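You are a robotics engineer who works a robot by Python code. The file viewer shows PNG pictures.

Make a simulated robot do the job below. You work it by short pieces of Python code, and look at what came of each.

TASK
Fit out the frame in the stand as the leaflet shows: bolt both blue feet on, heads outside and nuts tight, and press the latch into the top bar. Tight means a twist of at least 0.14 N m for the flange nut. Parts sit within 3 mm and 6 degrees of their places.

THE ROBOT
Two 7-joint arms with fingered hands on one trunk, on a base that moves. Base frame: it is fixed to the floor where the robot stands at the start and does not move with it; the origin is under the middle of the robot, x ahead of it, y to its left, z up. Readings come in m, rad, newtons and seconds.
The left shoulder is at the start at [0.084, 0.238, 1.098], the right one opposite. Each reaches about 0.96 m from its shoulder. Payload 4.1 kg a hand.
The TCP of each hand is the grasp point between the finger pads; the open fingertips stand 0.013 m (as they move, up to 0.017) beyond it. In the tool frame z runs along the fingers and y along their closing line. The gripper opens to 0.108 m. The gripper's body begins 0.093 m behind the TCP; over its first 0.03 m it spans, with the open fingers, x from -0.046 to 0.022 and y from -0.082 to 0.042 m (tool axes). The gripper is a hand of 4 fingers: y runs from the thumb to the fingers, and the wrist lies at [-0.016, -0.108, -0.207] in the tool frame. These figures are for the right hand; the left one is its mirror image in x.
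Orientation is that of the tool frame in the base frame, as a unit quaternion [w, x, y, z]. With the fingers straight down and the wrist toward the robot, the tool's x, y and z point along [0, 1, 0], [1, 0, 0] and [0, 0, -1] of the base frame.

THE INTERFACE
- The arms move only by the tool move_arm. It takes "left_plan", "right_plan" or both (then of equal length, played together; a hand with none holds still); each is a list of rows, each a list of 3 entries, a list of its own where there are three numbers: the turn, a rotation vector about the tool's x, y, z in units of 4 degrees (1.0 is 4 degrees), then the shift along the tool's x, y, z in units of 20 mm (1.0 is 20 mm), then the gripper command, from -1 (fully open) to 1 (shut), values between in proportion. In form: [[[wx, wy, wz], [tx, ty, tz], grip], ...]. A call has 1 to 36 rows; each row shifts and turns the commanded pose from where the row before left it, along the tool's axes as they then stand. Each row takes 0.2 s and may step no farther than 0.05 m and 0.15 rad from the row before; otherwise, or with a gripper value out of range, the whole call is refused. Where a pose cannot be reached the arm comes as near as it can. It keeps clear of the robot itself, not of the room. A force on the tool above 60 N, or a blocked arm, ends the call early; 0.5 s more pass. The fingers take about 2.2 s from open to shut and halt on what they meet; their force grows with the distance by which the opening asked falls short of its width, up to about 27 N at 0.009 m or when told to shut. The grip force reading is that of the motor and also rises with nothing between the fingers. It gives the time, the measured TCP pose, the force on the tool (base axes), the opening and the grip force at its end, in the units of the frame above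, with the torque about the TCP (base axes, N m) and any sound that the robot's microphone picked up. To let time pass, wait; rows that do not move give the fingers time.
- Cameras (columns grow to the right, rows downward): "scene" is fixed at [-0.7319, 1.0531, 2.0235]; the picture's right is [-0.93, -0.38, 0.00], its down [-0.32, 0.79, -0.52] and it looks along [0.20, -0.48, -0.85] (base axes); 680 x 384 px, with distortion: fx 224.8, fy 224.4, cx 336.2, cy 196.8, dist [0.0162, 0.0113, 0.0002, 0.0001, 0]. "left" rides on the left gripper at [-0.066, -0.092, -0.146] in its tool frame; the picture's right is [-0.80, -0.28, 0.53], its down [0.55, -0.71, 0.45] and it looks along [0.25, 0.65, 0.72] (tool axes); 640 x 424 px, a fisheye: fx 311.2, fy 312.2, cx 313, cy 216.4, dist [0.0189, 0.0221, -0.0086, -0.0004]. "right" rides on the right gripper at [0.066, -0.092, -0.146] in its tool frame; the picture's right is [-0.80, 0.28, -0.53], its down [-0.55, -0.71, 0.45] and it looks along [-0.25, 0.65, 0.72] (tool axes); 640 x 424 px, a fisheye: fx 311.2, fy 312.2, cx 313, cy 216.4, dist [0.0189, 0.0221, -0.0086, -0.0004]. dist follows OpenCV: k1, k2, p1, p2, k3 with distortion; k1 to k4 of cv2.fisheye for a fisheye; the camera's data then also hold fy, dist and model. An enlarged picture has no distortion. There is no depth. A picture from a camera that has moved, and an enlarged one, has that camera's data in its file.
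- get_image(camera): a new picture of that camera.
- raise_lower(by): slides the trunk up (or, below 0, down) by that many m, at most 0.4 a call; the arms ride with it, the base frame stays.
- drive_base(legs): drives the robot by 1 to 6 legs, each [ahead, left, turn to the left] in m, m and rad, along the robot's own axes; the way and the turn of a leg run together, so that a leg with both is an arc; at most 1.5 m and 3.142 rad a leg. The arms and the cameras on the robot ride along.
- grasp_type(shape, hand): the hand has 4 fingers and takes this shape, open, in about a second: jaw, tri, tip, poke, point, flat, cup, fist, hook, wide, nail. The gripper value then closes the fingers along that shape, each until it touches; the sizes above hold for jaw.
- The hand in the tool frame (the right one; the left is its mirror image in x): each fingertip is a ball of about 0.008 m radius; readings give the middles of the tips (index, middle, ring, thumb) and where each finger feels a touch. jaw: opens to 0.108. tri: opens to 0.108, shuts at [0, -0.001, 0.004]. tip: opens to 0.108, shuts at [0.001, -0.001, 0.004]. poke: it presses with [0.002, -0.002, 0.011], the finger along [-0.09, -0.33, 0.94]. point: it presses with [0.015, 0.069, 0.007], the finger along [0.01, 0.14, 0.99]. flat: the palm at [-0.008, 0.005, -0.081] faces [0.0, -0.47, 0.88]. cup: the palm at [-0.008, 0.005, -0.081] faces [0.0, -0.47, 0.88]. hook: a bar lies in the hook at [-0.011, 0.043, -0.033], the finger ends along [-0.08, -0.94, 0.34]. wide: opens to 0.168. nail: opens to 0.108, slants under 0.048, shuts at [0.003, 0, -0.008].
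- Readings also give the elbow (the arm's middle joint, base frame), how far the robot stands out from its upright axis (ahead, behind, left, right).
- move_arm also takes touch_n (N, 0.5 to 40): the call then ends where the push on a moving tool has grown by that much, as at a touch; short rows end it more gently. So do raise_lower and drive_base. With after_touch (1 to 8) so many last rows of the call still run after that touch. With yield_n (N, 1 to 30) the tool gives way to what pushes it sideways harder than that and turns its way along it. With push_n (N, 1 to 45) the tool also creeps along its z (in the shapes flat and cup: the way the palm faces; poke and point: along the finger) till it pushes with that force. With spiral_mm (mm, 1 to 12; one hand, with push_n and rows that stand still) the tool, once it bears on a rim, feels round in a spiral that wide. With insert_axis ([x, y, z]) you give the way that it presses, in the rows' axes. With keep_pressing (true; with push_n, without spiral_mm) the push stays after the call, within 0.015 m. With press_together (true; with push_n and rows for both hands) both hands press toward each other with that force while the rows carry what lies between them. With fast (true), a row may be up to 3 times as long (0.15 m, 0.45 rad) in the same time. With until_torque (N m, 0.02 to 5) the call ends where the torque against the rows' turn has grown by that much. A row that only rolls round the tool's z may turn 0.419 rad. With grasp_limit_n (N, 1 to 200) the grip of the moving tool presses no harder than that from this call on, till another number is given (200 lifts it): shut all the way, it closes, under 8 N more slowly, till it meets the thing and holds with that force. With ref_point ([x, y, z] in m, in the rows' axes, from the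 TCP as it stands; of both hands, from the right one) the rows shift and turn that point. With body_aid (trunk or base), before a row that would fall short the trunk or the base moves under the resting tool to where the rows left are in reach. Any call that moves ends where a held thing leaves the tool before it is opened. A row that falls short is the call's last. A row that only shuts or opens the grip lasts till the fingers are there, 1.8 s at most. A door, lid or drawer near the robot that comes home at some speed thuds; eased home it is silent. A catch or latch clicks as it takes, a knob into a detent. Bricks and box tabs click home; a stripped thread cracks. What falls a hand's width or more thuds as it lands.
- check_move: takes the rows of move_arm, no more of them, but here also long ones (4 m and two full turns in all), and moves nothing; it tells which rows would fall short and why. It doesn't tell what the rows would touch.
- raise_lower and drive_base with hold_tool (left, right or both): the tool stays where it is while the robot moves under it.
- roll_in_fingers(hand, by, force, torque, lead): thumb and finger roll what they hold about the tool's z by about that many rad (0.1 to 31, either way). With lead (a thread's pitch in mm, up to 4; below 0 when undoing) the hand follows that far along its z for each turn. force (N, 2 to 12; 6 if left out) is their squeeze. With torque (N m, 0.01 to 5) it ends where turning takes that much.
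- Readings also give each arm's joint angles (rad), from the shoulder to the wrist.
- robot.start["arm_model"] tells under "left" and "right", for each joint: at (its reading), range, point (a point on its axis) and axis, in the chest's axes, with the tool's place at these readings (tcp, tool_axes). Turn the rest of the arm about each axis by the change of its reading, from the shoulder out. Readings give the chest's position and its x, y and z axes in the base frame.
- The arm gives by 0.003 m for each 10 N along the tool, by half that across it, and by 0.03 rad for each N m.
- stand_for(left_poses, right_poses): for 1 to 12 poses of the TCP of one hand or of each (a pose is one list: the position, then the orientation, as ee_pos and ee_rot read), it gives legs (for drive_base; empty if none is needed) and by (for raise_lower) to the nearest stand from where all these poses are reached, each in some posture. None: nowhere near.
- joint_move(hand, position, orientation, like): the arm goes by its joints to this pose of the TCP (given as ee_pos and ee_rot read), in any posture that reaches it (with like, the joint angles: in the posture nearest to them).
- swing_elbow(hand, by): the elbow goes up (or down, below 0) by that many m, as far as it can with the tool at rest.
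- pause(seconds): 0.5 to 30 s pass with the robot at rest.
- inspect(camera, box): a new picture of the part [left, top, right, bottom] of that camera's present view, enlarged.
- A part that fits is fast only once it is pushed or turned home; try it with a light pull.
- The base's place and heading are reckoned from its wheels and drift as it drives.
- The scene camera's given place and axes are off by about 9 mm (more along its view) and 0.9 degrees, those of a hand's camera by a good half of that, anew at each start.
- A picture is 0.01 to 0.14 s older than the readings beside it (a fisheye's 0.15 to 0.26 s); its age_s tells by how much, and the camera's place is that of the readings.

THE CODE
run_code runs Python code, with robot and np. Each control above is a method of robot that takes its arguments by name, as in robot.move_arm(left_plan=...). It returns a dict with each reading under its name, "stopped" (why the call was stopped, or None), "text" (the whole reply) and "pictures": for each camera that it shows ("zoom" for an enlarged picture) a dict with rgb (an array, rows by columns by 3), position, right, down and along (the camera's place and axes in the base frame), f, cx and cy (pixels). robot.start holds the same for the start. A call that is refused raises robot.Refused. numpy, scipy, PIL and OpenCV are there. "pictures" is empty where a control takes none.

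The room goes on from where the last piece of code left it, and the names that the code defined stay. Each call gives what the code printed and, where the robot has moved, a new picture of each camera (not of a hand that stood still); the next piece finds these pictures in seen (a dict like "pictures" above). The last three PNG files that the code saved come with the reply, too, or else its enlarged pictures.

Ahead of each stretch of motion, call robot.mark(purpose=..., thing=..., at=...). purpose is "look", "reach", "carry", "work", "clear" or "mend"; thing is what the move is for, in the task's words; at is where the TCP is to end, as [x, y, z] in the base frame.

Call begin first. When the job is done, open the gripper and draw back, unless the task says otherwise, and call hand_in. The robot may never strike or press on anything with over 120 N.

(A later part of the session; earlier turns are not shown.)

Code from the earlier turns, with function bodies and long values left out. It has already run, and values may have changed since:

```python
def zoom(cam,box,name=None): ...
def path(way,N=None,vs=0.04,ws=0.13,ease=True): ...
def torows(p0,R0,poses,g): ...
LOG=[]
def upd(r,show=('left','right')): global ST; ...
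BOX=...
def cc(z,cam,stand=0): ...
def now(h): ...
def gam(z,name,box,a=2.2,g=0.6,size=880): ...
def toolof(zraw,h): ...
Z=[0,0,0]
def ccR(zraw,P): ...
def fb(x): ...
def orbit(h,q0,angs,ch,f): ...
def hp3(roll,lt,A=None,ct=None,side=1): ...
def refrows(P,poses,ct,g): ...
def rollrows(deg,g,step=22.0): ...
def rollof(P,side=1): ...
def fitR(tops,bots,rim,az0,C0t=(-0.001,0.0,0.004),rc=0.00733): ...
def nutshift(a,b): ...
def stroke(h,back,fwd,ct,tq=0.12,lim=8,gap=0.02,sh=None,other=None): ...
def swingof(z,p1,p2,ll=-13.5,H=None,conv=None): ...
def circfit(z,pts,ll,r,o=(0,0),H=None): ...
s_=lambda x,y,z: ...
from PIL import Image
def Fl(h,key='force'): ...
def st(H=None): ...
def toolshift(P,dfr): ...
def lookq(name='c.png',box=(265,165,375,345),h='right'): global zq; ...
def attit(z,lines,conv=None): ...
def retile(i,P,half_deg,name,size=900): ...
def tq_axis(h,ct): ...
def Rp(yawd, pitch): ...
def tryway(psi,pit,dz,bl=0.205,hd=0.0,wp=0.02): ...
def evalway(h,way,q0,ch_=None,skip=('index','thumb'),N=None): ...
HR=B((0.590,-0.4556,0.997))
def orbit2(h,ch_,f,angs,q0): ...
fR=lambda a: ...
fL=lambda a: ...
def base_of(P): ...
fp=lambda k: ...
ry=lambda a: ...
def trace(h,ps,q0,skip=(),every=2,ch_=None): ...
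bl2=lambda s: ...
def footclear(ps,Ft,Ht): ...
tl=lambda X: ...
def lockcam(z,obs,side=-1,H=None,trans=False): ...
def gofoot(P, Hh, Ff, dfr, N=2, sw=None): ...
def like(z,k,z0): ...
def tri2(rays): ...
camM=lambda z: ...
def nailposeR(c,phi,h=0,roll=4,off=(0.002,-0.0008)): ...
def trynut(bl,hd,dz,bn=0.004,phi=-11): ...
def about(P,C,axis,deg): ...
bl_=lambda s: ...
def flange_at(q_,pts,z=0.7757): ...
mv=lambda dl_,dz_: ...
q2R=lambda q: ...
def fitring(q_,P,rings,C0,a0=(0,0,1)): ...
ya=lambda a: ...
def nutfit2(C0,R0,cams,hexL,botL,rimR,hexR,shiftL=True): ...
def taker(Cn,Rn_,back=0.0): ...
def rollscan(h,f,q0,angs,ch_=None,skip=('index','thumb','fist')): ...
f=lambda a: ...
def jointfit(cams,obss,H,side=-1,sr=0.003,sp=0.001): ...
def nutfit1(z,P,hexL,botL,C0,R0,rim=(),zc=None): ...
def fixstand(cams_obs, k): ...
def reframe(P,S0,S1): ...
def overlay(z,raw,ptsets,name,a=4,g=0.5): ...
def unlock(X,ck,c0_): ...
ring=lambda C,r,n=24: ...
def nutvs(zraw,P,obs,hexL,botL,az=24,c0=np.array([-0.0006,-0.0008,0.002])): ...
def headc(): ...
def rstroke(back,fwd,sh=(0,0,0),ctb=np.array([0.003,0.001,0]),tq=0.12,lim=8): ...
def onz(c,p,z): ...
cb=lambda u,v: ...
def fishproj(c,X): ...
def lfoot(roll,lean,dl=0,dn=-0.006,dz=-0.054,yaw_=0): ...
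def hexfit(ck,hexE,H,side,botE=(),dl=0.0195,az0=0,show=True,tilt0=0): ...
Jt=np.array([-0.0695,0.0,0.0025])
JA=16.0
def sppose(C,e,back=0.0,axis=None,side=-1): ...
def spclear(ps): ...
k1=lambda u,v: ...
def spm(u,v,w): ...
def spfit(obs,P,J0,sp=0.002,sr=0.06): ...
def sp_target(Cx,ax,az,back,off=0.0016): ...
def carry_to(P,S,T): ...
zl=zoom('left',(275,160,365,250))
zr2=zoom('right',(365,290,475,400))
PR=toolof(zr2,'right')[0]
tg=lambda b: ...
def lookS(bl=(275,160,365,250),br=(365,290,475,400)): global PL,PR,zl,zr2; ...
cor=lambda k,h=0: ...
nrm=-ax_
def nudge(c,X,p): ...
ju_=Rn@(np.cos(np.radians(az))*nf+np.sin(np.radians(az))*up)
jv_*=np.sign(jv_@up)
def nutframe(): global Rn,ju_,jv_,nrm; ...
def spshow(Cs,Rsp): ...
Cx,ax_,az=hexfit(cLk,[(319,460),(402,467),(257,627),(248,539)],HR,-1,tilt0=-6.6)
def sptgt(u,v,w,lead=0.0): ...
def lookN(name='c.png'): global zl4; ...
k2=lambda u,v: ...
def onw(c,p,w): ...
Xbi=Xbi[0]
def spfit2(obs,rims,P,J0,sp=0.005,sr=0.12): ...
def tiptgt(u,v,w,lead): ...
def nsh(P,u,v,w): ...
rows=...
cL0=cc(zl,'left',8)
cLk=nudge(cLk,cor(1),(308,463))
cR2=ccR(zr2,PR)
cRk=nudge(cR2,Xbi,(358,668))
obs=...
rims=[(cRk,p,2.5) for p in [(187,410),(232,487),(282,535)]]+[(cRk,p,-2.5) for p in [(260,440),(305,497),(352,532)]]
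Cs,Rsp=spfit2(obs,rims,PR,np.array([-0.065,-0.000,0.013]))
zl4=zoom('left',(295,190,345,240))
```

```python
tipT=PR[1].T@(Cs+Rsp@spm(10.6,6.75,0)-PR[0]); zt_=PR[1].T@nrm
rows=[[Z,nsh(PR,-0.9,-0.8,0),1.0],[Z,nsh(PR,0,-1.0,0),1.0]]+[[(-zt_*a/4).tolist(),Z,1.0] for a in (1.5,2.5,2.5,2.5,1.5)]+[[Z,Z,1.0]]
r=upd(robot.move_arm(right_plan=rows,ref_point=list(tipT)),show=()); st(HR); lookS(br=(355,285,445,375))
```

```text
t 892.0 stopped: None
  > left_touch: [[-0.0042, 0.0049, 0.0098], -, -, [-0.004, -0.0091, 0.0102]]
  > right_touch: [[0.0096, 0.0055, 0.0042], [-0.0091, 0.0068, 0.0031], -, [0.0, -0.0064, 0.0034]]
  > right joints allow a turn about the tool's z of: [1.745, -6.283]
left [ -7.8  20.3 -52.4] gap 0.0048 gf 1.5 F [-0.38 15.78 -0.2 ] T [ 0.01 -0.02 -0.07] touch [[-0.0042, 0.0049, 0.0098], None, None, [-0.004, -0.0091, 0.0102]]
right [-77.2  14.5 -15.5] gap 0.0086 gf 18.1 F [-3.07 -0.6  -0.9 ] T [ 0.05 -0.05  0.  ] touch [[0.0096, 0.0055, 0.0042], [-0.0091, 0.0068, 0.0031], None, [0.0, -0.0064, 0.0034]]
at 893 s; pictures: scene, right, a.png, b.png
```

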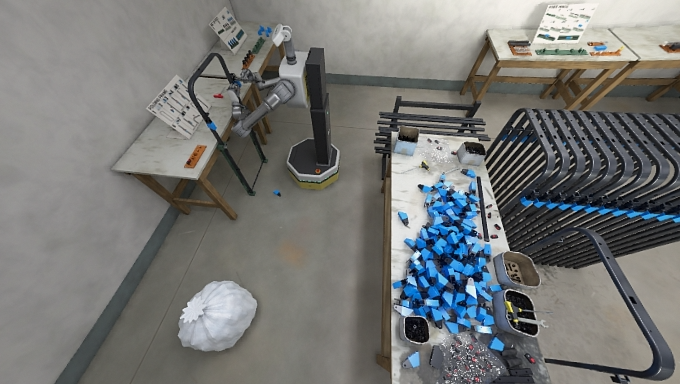

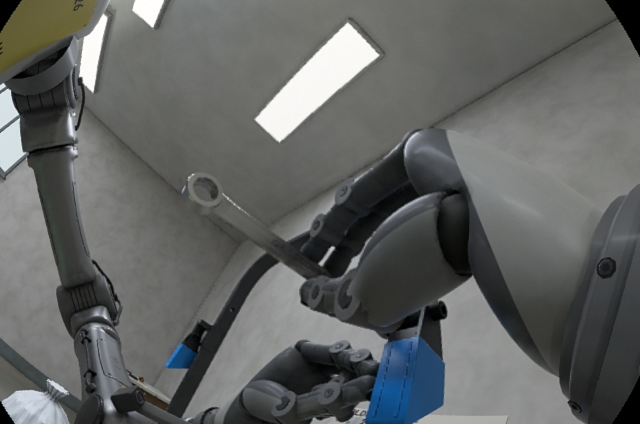

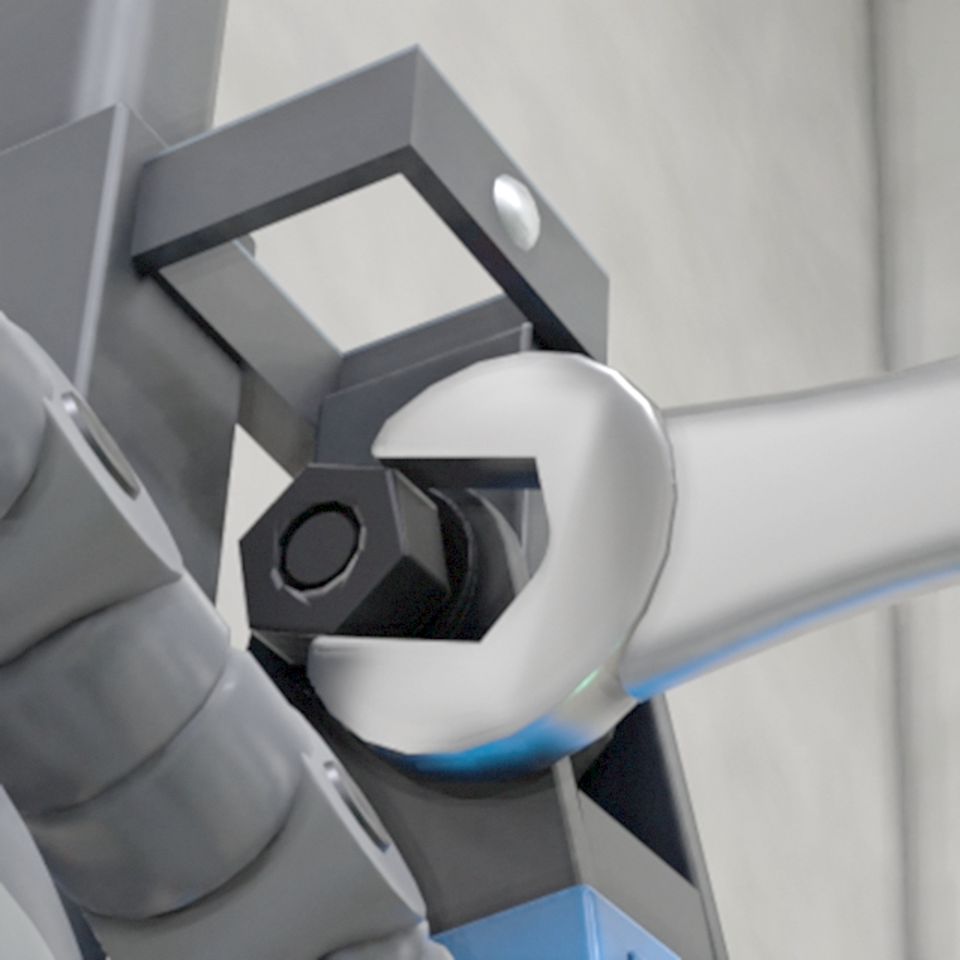

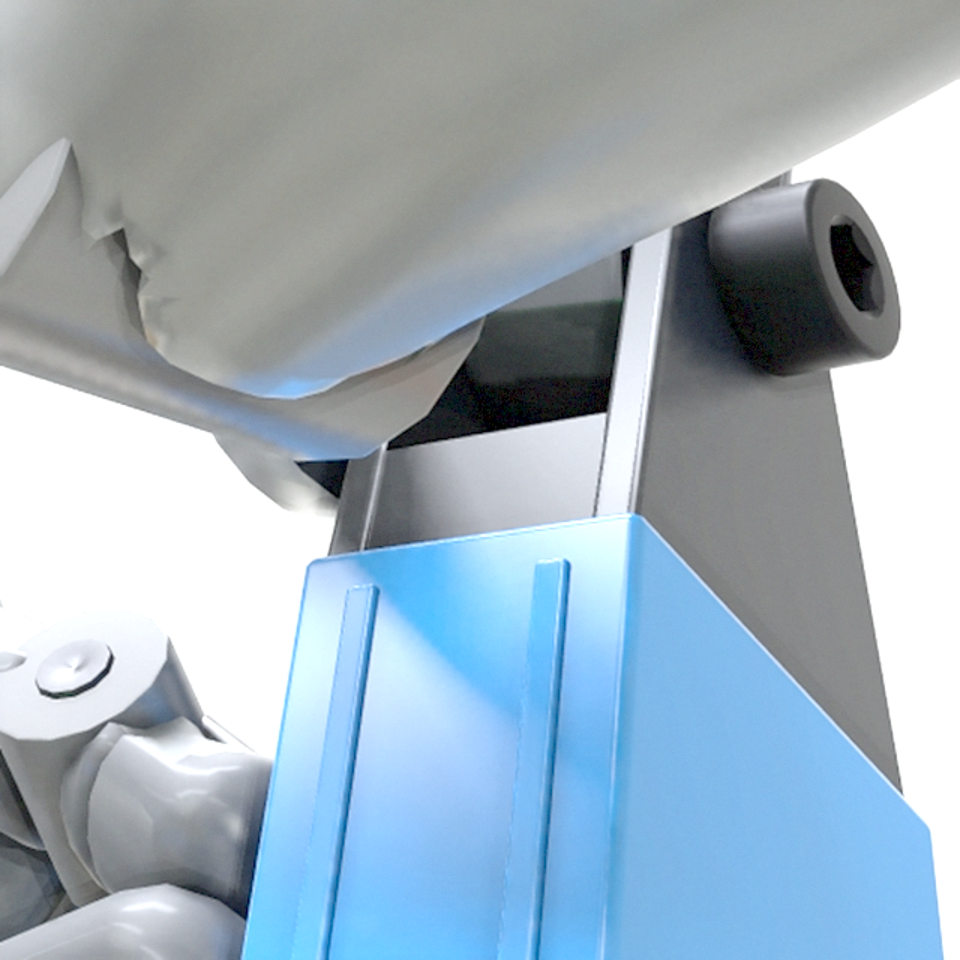

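```python
cL0=cc(zl,'left',8); cLk=lockcam(cL0,{'b':(416,44),'bb':(410,144),'db':(131,254),'stfi':(119,102)}); cLk=nudge(cLk,cor(1),(308,463))
cR2=ccR(zr2,PR); cRk=nudge(cR2,Xbi,(309,562))
obs=[(cLk,(374,457),spm(10.6,6.75,2.5)),(cLk,(537,458),spm(-3.9,6.7,2.5)),(cLk,(479,641),spm(-3.9,-6.7,2.5)),(cLk,(312,640),spm(10.6,-6.75,2.5))]
rims=[(cRk,p,2.5) for p in [(214,437),(243,475),(282,506)]]+[(cRk,p,-2.5) for p in [(296,462),(335,497)]]
Cs,Rsp=spfit2(obs,rims,PR,np.array([-0.065,0.001,0.011])); spshow(Cs,Rsp)
for w in (-0.5,0,0.5,1.0,1.5,2): a,b=onw(cLk,(374,457),w),onw(cLk,(312,640),w); print(w,a,np.linalg.norm(a).round(2),b,np.linalg.norm(b).round(2))
zl4=zoom('left',(295,190,345,240)); gam(zl4,'c.png',[170,180,430,440],a=5,g=0.5,size=960)
```

```text
res [0.11 0.3  0.37 0.31] rot [ 0.   -0.11 -0.06] shift [-1.1  0.6  0.9]
res [0.3 0.2 0.2 0.2 0.7 0.5 0.3 0.4 0.6 0.2 0.7 0.8 0.2 0.2 0.6 0.7 0.5 0.2 0.3 0.  0.4 0.8 0.3 0.8 1.1] seat in tool [-65.9   2.5  11.2] rot [ 2.9  5.4 -2. ]
   tipA near u,v,w [-2.1  7.4 -0. ]
   tipB near u,v,w [-2.6 -6.4  0.1]
   seat near u,v,w [-12.5   0.9   0.5]
   lead angle 2.0 pitch -2.5 roll -0.7
-0.5 [-1.42  7.5 ] 7.63 [-1.87 -6.36] 6.63
0 [-1.86  7.28] 7.51 [-2.31 -6.54] 6.94
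0.5 [-2.3   7.05] 7.42 [-2.75 -6.72] 7.26
1.0 [-2.75  6.83] 7.36 [-3.19 -6.9 ] 7.6
1.5 [-3.19  6.61] 7.34 [-3.63 -7.08] 7.96
2 [-3.63  6.38] 7.34 [-4.07 -7.26] 8.32
at 896 s; pictures: c.png
```

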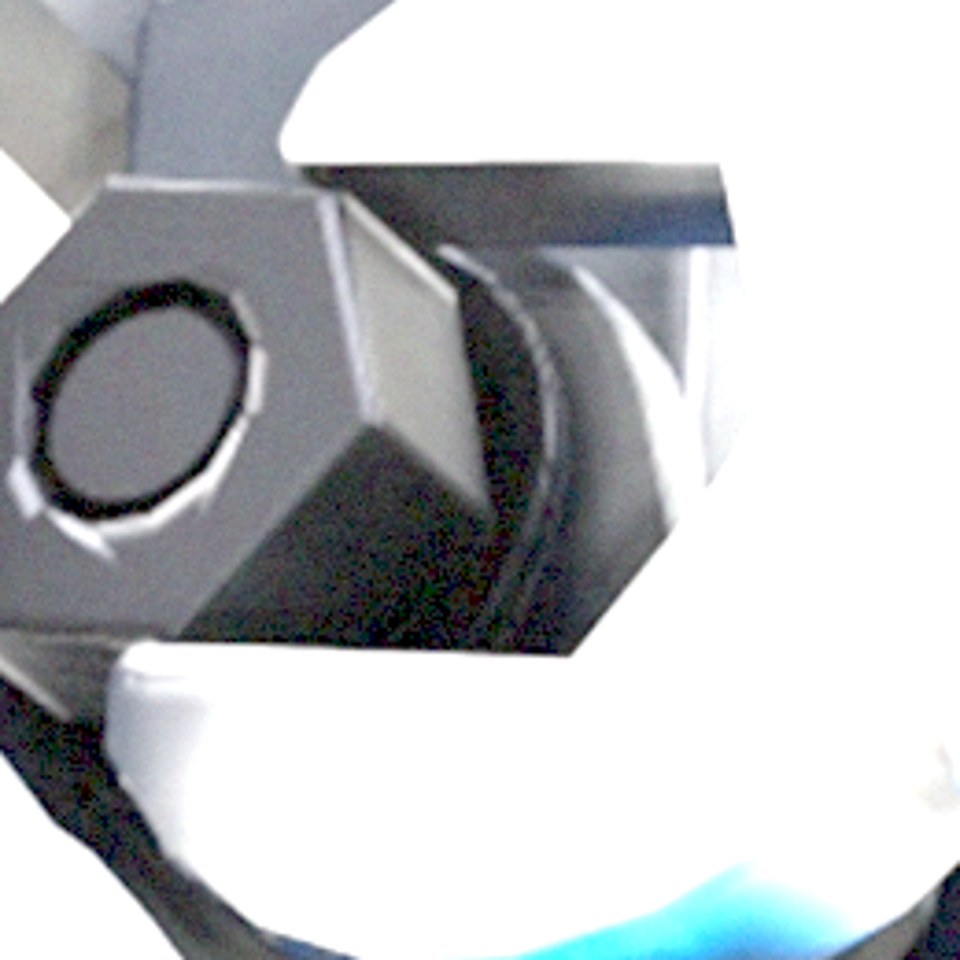

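```python
for L in LOG:
    t_=L.get('t',0)
    for h in ('left','right'):
        t=L.get(h+'_touch'); f=L.get(h+'_fingertips')
        if t and t[0] and t[3] and f and ((h=='left' and 610<t_<690) or (h=='right' and (770<t_<790 or 299<t_<372))):
            a,b,fa,fb=[np.array(x)*1e3 for x in (t[0],t[3],f[0],f[3])]
            print(t_,h[0],'centres %.1f'%(fa[1]-fb[1]),'touch sep %.1f'%(a[1]-b[1]),'idx n',(a-fa).round(1),'thb n',(b-fb).round(1),L.get(h+'_finger_gap'),L.get(h+'_grip_force'))
```

```text
299.9 r centres 23.5 touch sep 13.4 idx n [ 0.9 -4.5  2.1] thb n [1.2 5.6 0.2] 0.0082 4.9
300.8 r centres 25.2 touch sep 14.8 idx n [ 0.4 -4.5  2. ] thb n [ 1.3  5.9 -1. ] 0.0076 2.6
305.5 r centres 25.2 touch sep 13.1 idx n [ 0.  -4.6 -0.1] thb n [0.9 7.5 0.2] 0.0065 2.7
308.0 r centres 24.3 touch sep 13.1 idx n [ 0.4 -4.7 -0.3] thb n [-0.6  6.5  1.7] 0.0073 2.7
311.6 r centres 20.5 touch sep 11.1 idx n [-3.4 -2.6  1.3] thb n [-1.4  6.8  1. ] 0.0068 2.7
312.9 r centres 21.1 touch sep 10.8 idx n [-4.8 -2.7  1.5] thb n [-1.4  7.6  1.2] 0.0069 2.8
325.7 r centres 21.1 touch sep 10.3 idx n [-3.  -4.3  0.6] thb n [-0.9  6.5  1.6] 0.0046 2.2
329.6 r centres 20.1 touch sep 7.9 idx n [-2.8 -4.3 -0.5] thb n [-1.1  7.9  1.5] 0.0046 2.9
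331.9 r centres 19.9 touch sep 9.8 idx n [-3.3 -4.   0.5] thb n [-1.4  6.1  1.4] 0.0046 2.3
333.4 r centres 19.4 touch sep 8.9 idx n [-2.9 -3.8  0.1] thb n [-2.   6.7  2.2] 0.0044 2.4
334.1 r centres 20.7 touch sep 9.1 idx n [-3.9 -4.1  0.4] thb n [-1.6  7.5  2. ] 0.0049 1.6
337.2 r centres 19.4 touch sep 10.1 idx n [-4.4 -3.2  0.5] thb n [-2.9  6.1  1. ] 0.0056 1.5
353.0 r centres 24.6 touch sep 14.1 idx n [ 2.7 -5.1 -0.2] thb n [-1.4  5.4  1.1] 0.0169 6.2
356.9 r centres 24.6 touch sep 13.3 idx n [ 0.9 -5.6 -0.6] thb n [-0.4  5.7  1.9] 0.0163 6.0
359.3 r centres 24.6 touch sep 12.8 idx n [ 1.7 -5.7  0.1] thb n [0.9 6.1 1.3] 0.0163 5.7
366.4 r centres 24.6 touch sep 13.9 idx n [ 1.2 -5.5  1.5] thb n [0.3 5.2 1.5] 0.0163 6.3
370.6 r centres 25.1 touch sep 12.8 idx n [ 0.  -6.2  0.4] thb n [ 1.6  6.1 -0.4] 0.0121 5.9
371.1 r centres 24.2 touch sep 14.5 idx n [-0.3 -4.4  1.5] thb n [1.3 5.3 0.6] 0.0143 6.4
611.4 l centres 24.9 touch sep 14.4 idx n [-0.7 -5.2  0. ] thb n [ 1.8  5.3 -0.3] 0.0104 5.3
615.4 l centres 26.6 touch sep 11.9 idx n [ 0.  -6.4  0.4] thb n [1.6 8.3 0.9] 0.0117 2.9
616.6 l centres 26.6 touch sep 13.5 idx n [-0.1 -5.9  0. ] thb n [1.2 7.2 0.2] 0.0117 2.9
618.1 l centres 26.6 touch sep 12.4 idx n [-0.2 -6.4  0.3] thb n [0.8 7.8 1.2] 0.0117 3.3
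623.6 l centres 25.8 touch sep 12.7 idx n [-1.2 -5.6  1.1] thb n [0.  7.5 1.7] 0.0117 2.9
632.2 l centres 25.9 touch sep 13.3 idx n [ 0.1 -5.7  0.1] thb n [0.1 6.9 2. ] 0.0097 3.7
637.3 l centres 25.9 touch sep 13.7 idx n [-0.4 -5.8  0. ] thb n [-0.6  6.4  2.4] 0.0092 3.9
642.0 l centres 25.9 touch sep 19.0 idx n [-1.  -0.8 -0.8] thb n [0.2 6.1 2. ] 0.0097 3.7
644.3 l centres 25.9 touch sep 19.4 idx n [-1.3  0.  -1.4] thb n [0.4 6.5 1.4] 0.009 4.5
658.3 l centres 25.9 touch sep 19.1 idx n [-0.8 -0.1 -1.9] thb n [0.2 6.7 0.5] 0.0096 4.4
667.1 l centres 25.9 touch sep 18.8 idx n [-0.5 -0.7 -1.5] thb n [-0.1  6.4  1.1] 0.0094 4.3
671.4 l centres 25.9 touch sep 21.1 idx n [-1.6  2.3 -2. ] thb n [0.8 7.1 1.2] 0.0094 3.8
676.2 l centres 26.2 touch sep 18.0 idx n [ 0.2 -5.7 -1.8] thb n [-1.6  2.5  5.9] 0.0093 4.3
683.2 l centres 25.1 touch sep 16.2 idx n [-0.1 -6.7  1. ] thb n [-1.8  2.2  4.6] 0.0095 4.3
687.6 l centres 25.1 touch sep 18.2 idx n [-0.7 -5.3  1.3] thb n [-0.9  1.6  4.5] 0.0096 4.0
770.7 r centres 24.7 touch sep 13.8 idx n [-0.3 -5.5 -1.5] thb n [-0.3  5.4 -0.7] 0.0087 9.0
771.7 r centres 24.7 touch sep 13.1 idx n [ 0.3 -5.9 -2. ] thb n [-0.2  5.7  0.2] 0.0085 8.8
777.1 r centres 24.9 touch sep 13.6 idx n [-0.5 -5.   0.2] thb n [-0.1  6.3  0.7] 0.009 9.3
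779.0 r centres 24.7 touch sep 13.9 idx n [ 0.5 -5.4  1.1] thb n [-0.3  5.4  0.5] 0.0096 9.0
785.9 r centres 24.7 touch sep 13.1 idx n [ 0.1 -6.2  1.6] thb n [-0.1  5.4  0.1] 0.0097 9.0
788.7 r centres 24.7 touch sep 12.7 idx n [ 0.2 -6.3  0.7] thb n [ 0.3  5.7 -0.1] 0.0097 8.7
at 896 s; pictures: none, as the robot has not moved
```

```python
azv_=az; Pbk=carry_to(PR,(Cs,Rsp),sptgt(-17,0.3,1.0,lead=3)); Pmid=carry_to(PR,(Cs,Rsp),sptgt(-17.5,1.8,1.2,lead=11))
az=azv_-30; nutframe()
Ps=[Pbk,Pmid]+[carry_to(PR,(Cs,Rsp),sptgt(*a)) for a in ((-18,-2.8,1.3,-11),(-17.5,-2.5,1.3,-10))]
Ps=path([PR]+Ps,N=7)
r=upd(robot.move_arm(right_plan=torows(PR[0],PR[1],Ps+[Ps[-1]],1.0)),show=()); st(HR); lookS(br=(355,285,445,375))
```

```text
t 901.6 stopped: None
  > left_touch: [[-0.0041, 0.005, 0.0099], -, -, [-0.004, -0.0107, 0.0101]]
  > right_touch: [[0.0089, 0.0065, 0.0025], [-0.0102, 0.0064, 0.0104], -, [0.001, -0.0068, 0.0031]]
  > right joints allow a turn about the tool's z of: [1.396, -6.283]
left [ -7.6  20.4 -52.4] gap 0.0042 gf 0.4 F [-0.14 15.92 -0.9 ] T [-0.03  0.01 -0.09] touch [[-0.0041, 0.005, 0.0099], None, None, [-0.004, -0.0107, 0.0101]]
right [-80.5  15.    9.6] gap 0.008 gf 17.8 F [0.23 0.45 0.  ] T [-0.02 -0.    0.  ] touch [[0.0089, 0.0065, 0.0025], [-0.0102, 0.0064, 0.0104], None, [0.001, -0.0068, 0.0031]]
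at 903 s; pictures: scene, right, a.png, b.png
```

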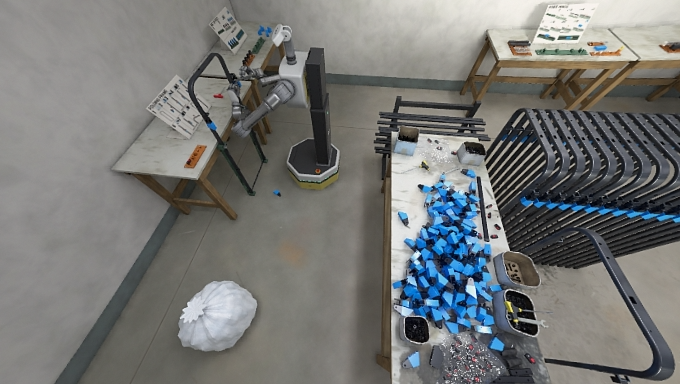

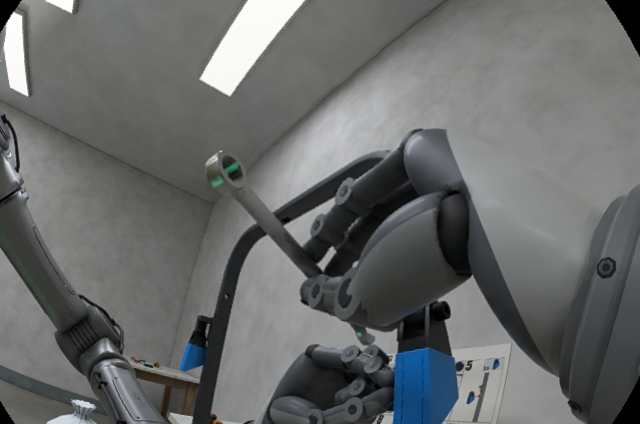

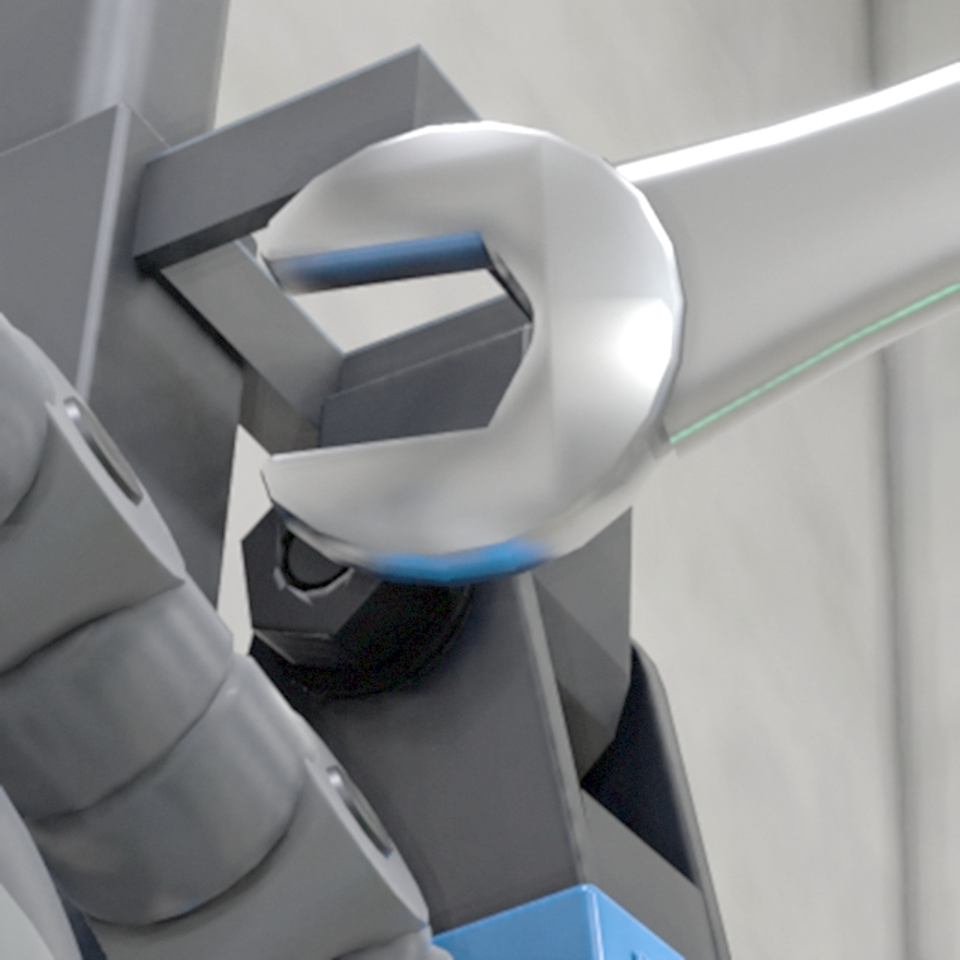

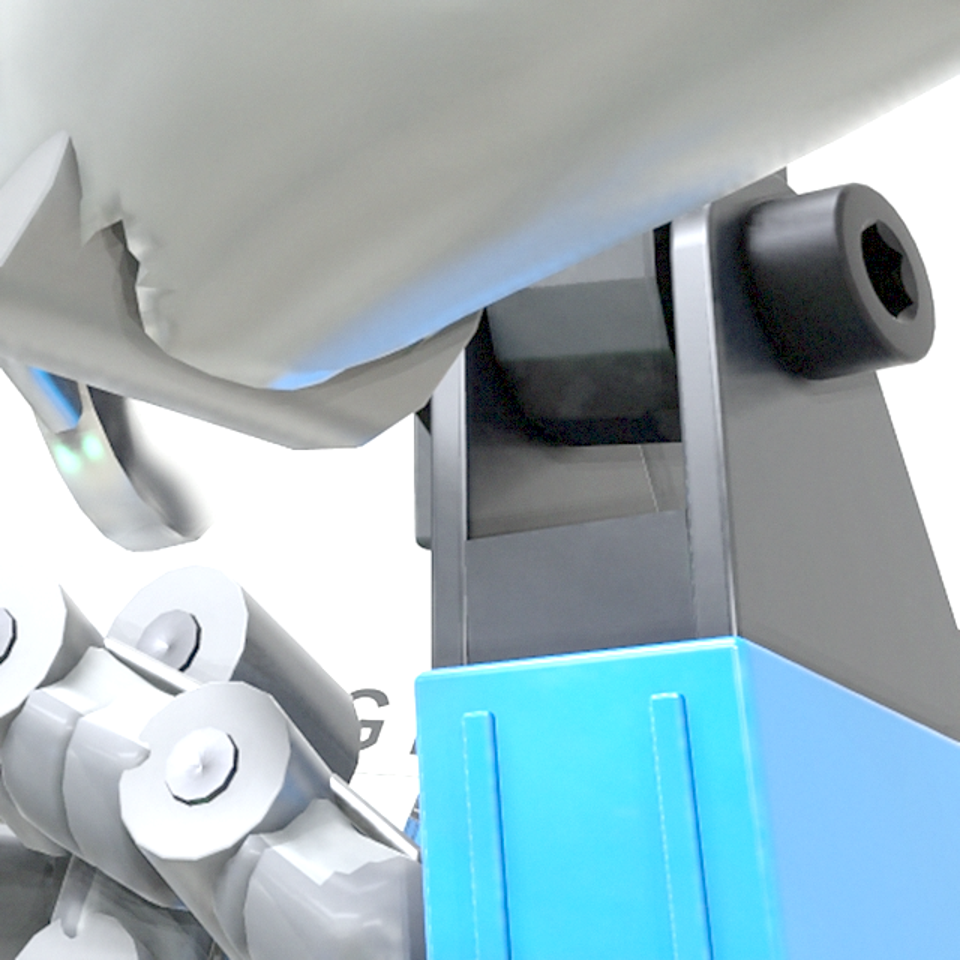

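```python
robot.mark(purpose='mend',thing='spanner',at=base_of(PR[0]))
r=upd(robot.move_arm(right_plan=[[Z,Z,1.0]],grasp_limit_n=8),show=()); st(HR); print(LOG[-1]['right_fingertips'])
zr5=zoom('right',(190,135,400,360)); PR=toolof(zr5,'right')[0]; gam(zr5,'b.png',[0,0,640,640],a=1.8,g=0.65,size=960)
zl5=zoom('left',(290,40,600,330)); gam(zl5,'a.png',[0,0,640,640],a=1.6,g=0.65,size=960)
```

```text
t 903.6 stopped: None
  > left_touch: [[-0.004, 0.0054, 0.0098], -, -, [-0.0045, -0.0096, 0.0101]]
  > right_touch: [[0.0099, 0.0056, 0.0033], [-0.0098, 0.0053, 0.011], -, [0.0012, -0.0064, 0.0045]]
  > right joints allow a turn about the tool's z of: [1.396, -6.283]
left [ -7.6  20.4 -52.4] gap 0.0042 gf 0.1 F [-0.14 15.92 -0.7 ] T [ 0.04 -0.04 -0.08] touch [[-0.004, 0.0054, 0.0098], None, None, [-0.0045, -0.0096, 0.0101]]
right [-80.5  15.1   9.5] gap 0.0074 gf 9.4 F [-0.21  0.37 -0.6 ] T [-0.01 -0.02  0.02] touch [[0.0099, 0.0056, 0.0033], [-0.0098, 0.0053, 0.011], None, [0.0012, -0.0064, 0.0045]]
[[0.01, 0.0113, 0.0041], [-0.0099, 0.0102, 0.0043], [-0.0268, -0.0046, -0.0712], [0.0, -0.0127, 0.0031]]
at 905 s; pictures: scene, b.png, a.png
```

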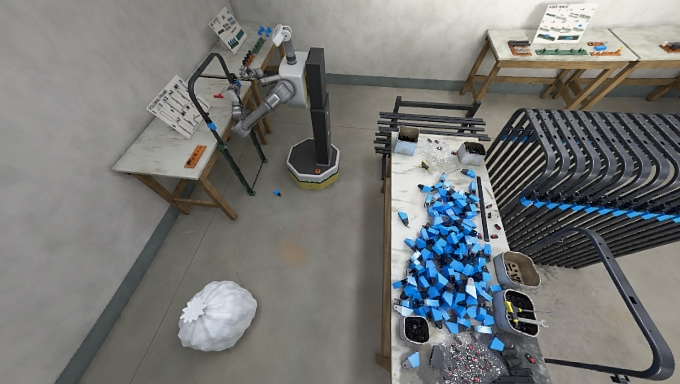

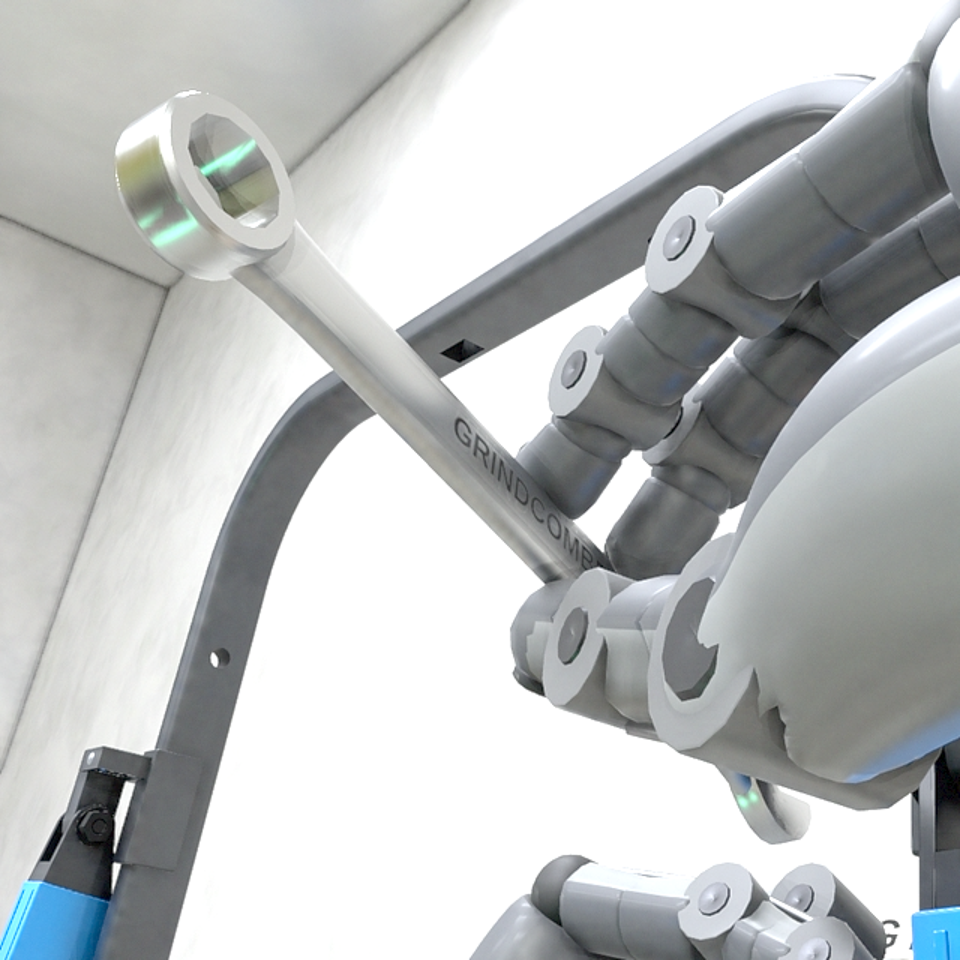

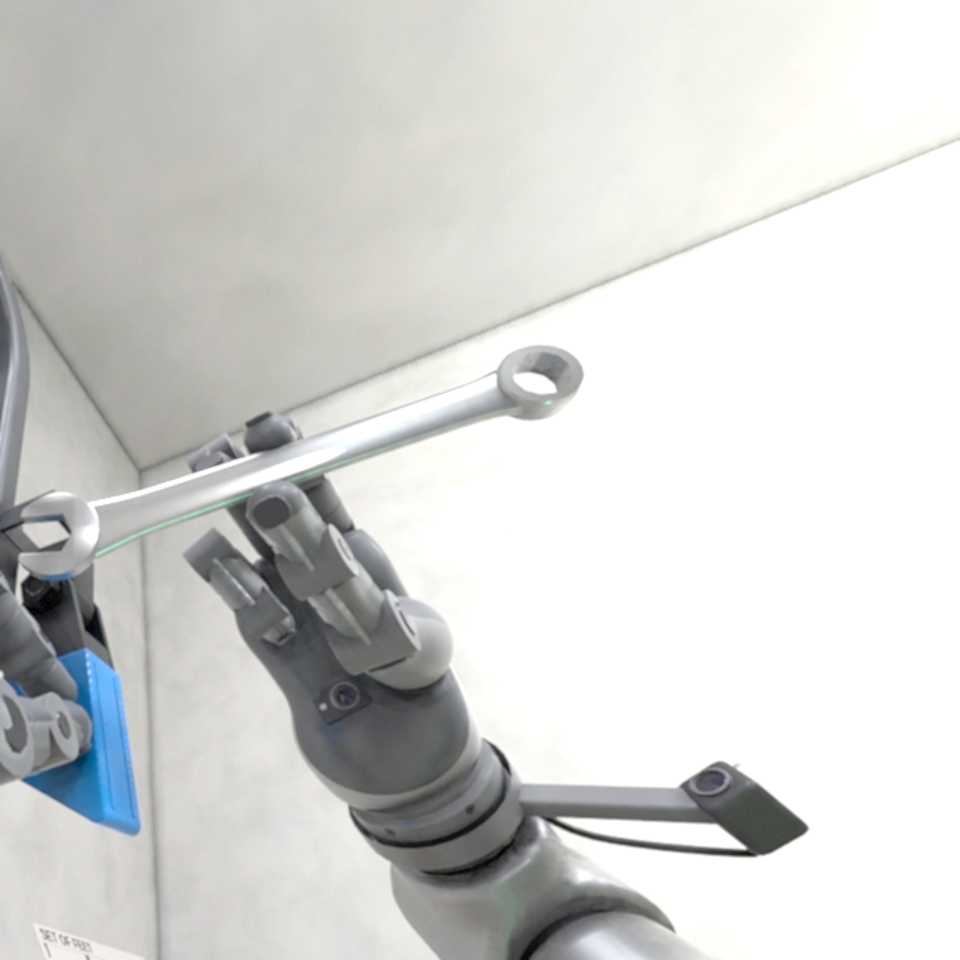

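```python
r=upd(robot.pause(seconds=2),show=()); st(HR)
zr6=zoom('right',(190,135,400,360)); gam(zr6,'b.png',[0,0,640,640],a=1.8,g=0.65,size=960)
lookS(br=(335,285,445,395)); gam(zr6,'c.png',[0,0,640,640],a=1.8,g=0.65,size=960)
```

```text
t 909.8 stopped: None
  > left_touch: [[-0.0034, 0.0042, 0.01], -, -, [-0.0043, -0.0097, 0.0102]]
  > right_touch: [[0.008, 0.0059, 0.0032], [-0.0089, 0.0067, 0.0108], -, [0.0004, -0.0071, 0.0038]]
left [ -7.6  20.4 -52.4] gap 0.0042 gf 0.9 F [-0.08 16.11  0.2 ] T [-0.03 -0.02 -0.08] touch [[-0.0034, 0.0042, 0.01], None, None, [-0.0043, -0.0097, 0.0102]]
right [-80.5  15.1   9.5] gap 0.0075 gf 8.2 F [ 0.04  0.51 -0.1 ] T [-0.   -0.01 -0.01] touch [[0.008, 0.0059, 0.0032], [-0.0089, 0.0067, 0.0108], None, [0.0004, -0.0071, 0.0038]]
at 912 s; pictures: scene, a.png, b.png, c.png
```

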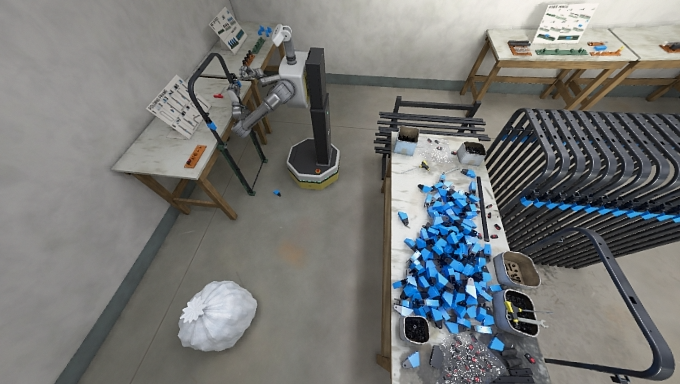

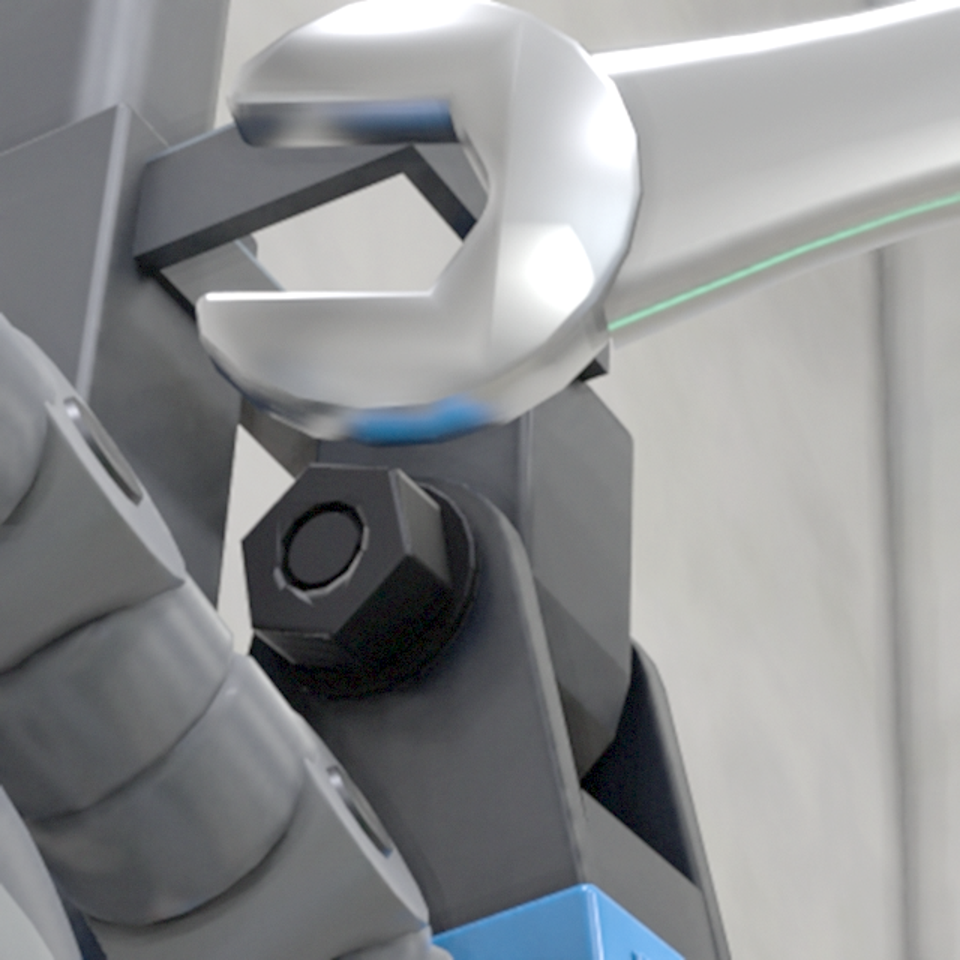

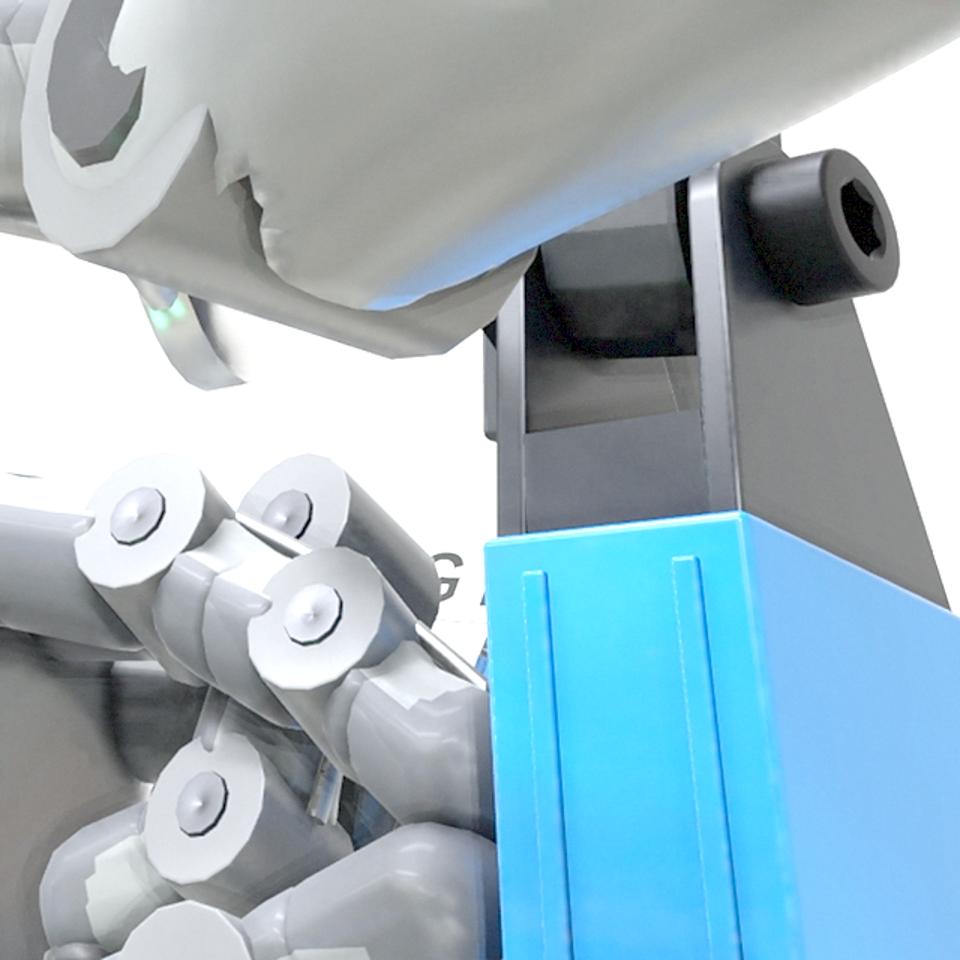

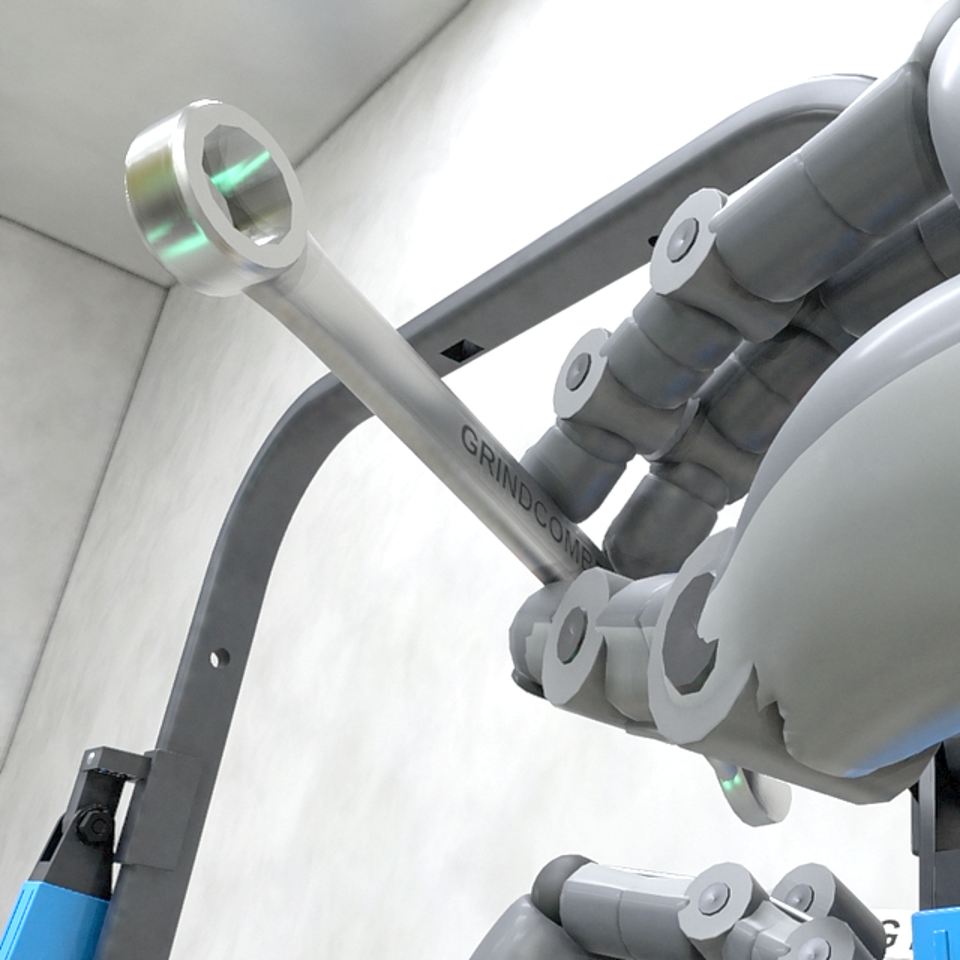

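```python
import inspect as _i
for c in ('right','left'):
    p=robot.get_image(camera=c)['pictures'][c]; Image.fromarray(p['rgb']).resize((1280,848),Image.LANCZOS).save(c+'_n.png')
zs=zoom('scene',(330,40,480,150),'s.png')
st(HR)
print(now('right'),Jt,JA)
print(BOX)
```

```text
left [ -7.6  20.4 -52.4] gap 0.0042 gf 0.9 F [-0.08 16.11  0.2 ] T [-0.03 -0.02 -0.08] touch [[-0.0034, 0.0042, 0.01], None, None, [-0.0043, -0.0097, 0.0102]]
right [-80.5  15.1   9.5] gap 0.0075 gf 8.2 F [ 0.04  0.51 -0.1 ] T [-0.   -0.01 -0.01] touch [[0.008, 0.0059, 0.0032], [-0.0089, 0.0067, 0.0108], None, [0.0004, -0.0071, 0.0038]]
(array([ 0.6018, -0.3002,  1.0066]), array([[-0.9652,  0.2206, -0.1405],
       [-0.114 ,  0.1287,  0.9851],
       [ 0.2354,  0.9668, -0.0991]])) [-0.0695  0.      0.0025] 16.0
{'legL': ([0.607, 0.0165, 0], [0.647, 0.0345, 1.17]), 'legR': ([0.604, -0.441, 0], [0.644, -0.423, 1.17]), 'top': ([0.609, -0.4, 1.198], [0.649, -0.01, 1.219]), 'cL': ([0.609, -0.03, 1.13], [0.649, 0.025, 1.205]), 'cR': ([0.609, -0.436, 1.13], [0.649, -0.38, 1.205]), 'loopL': ([0.581, 0.019, 1.018], [0.61, 0.049, 1.028]), 'loopR': ([0.578, -0.456, 1.018], [0.607, -0.426, 1.029]), 'table': ([0.662, -0.8, 0.66], [1.3, 0.385, 0.762]), 'table2': ([0.66, -2.0, 0.66], [1.3, -0.84, 0.762]), 'clampL': ([0.58, -0.005, 0.7], [0.67, 0.056, 0.74]), 'clampR': ([0.58, -0.467, 0.7], [0.67, -0.405, 0.74]), 'leaf1': ([0.875, -0.39, 0.76], [1.05, 0.04, 0.86]), 'leaf2': ([0.92, -0.39, 0.86], [1.05, 0.04, 0.96]), 'leaf3': ([0.96, -0.39, 0.96], [1.08, 0.04, 1.06]), 'footL': ([0.569, 0.036, 0.91], [0.622, 0.063, 1.005]), 'headL': ([0.586, 0.028, 0.989], [0.6, 0.07, 1.003]), 'tleg1': ([0.682, -0.735, 0], [0.74, -0.68, 0.7]), 'tleg2': ([0.6815, -0.925, 0], [0.738, -0.87, 0.7]), 'floor': ([-1, -3, -0.1], [2, 2, 0.0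]), 'stray': ([0.32, -0.06, 0], [0.42, 0.04, 0.03]), 'standR': ([0.59, -0.46, 0], [0.68, -0.4, 0.7]), 'standL': ([0.6, 0.0, 0], [0.68, 0.042, 0.7]), 'sockB': ([0.733, 0.177, 0.76], [0.755, 0.198, 0.788]), 'latch': ([0.725, 0.24, 0.76], [0.76, 0.29, 0.81]), 'tleg0': ([0.685, 0.29, 0], [0.745, 0.352, 0.7]), 'footR': ([0.566, -0.469, 0.91], [0.619, -0.442, 1.005]), 'headR': ([0.583, -0.477, 0.989], [0.597, -0.434, 1.004])}
at 916 s; pictures: right_n.png, left_n.png, s.png
```

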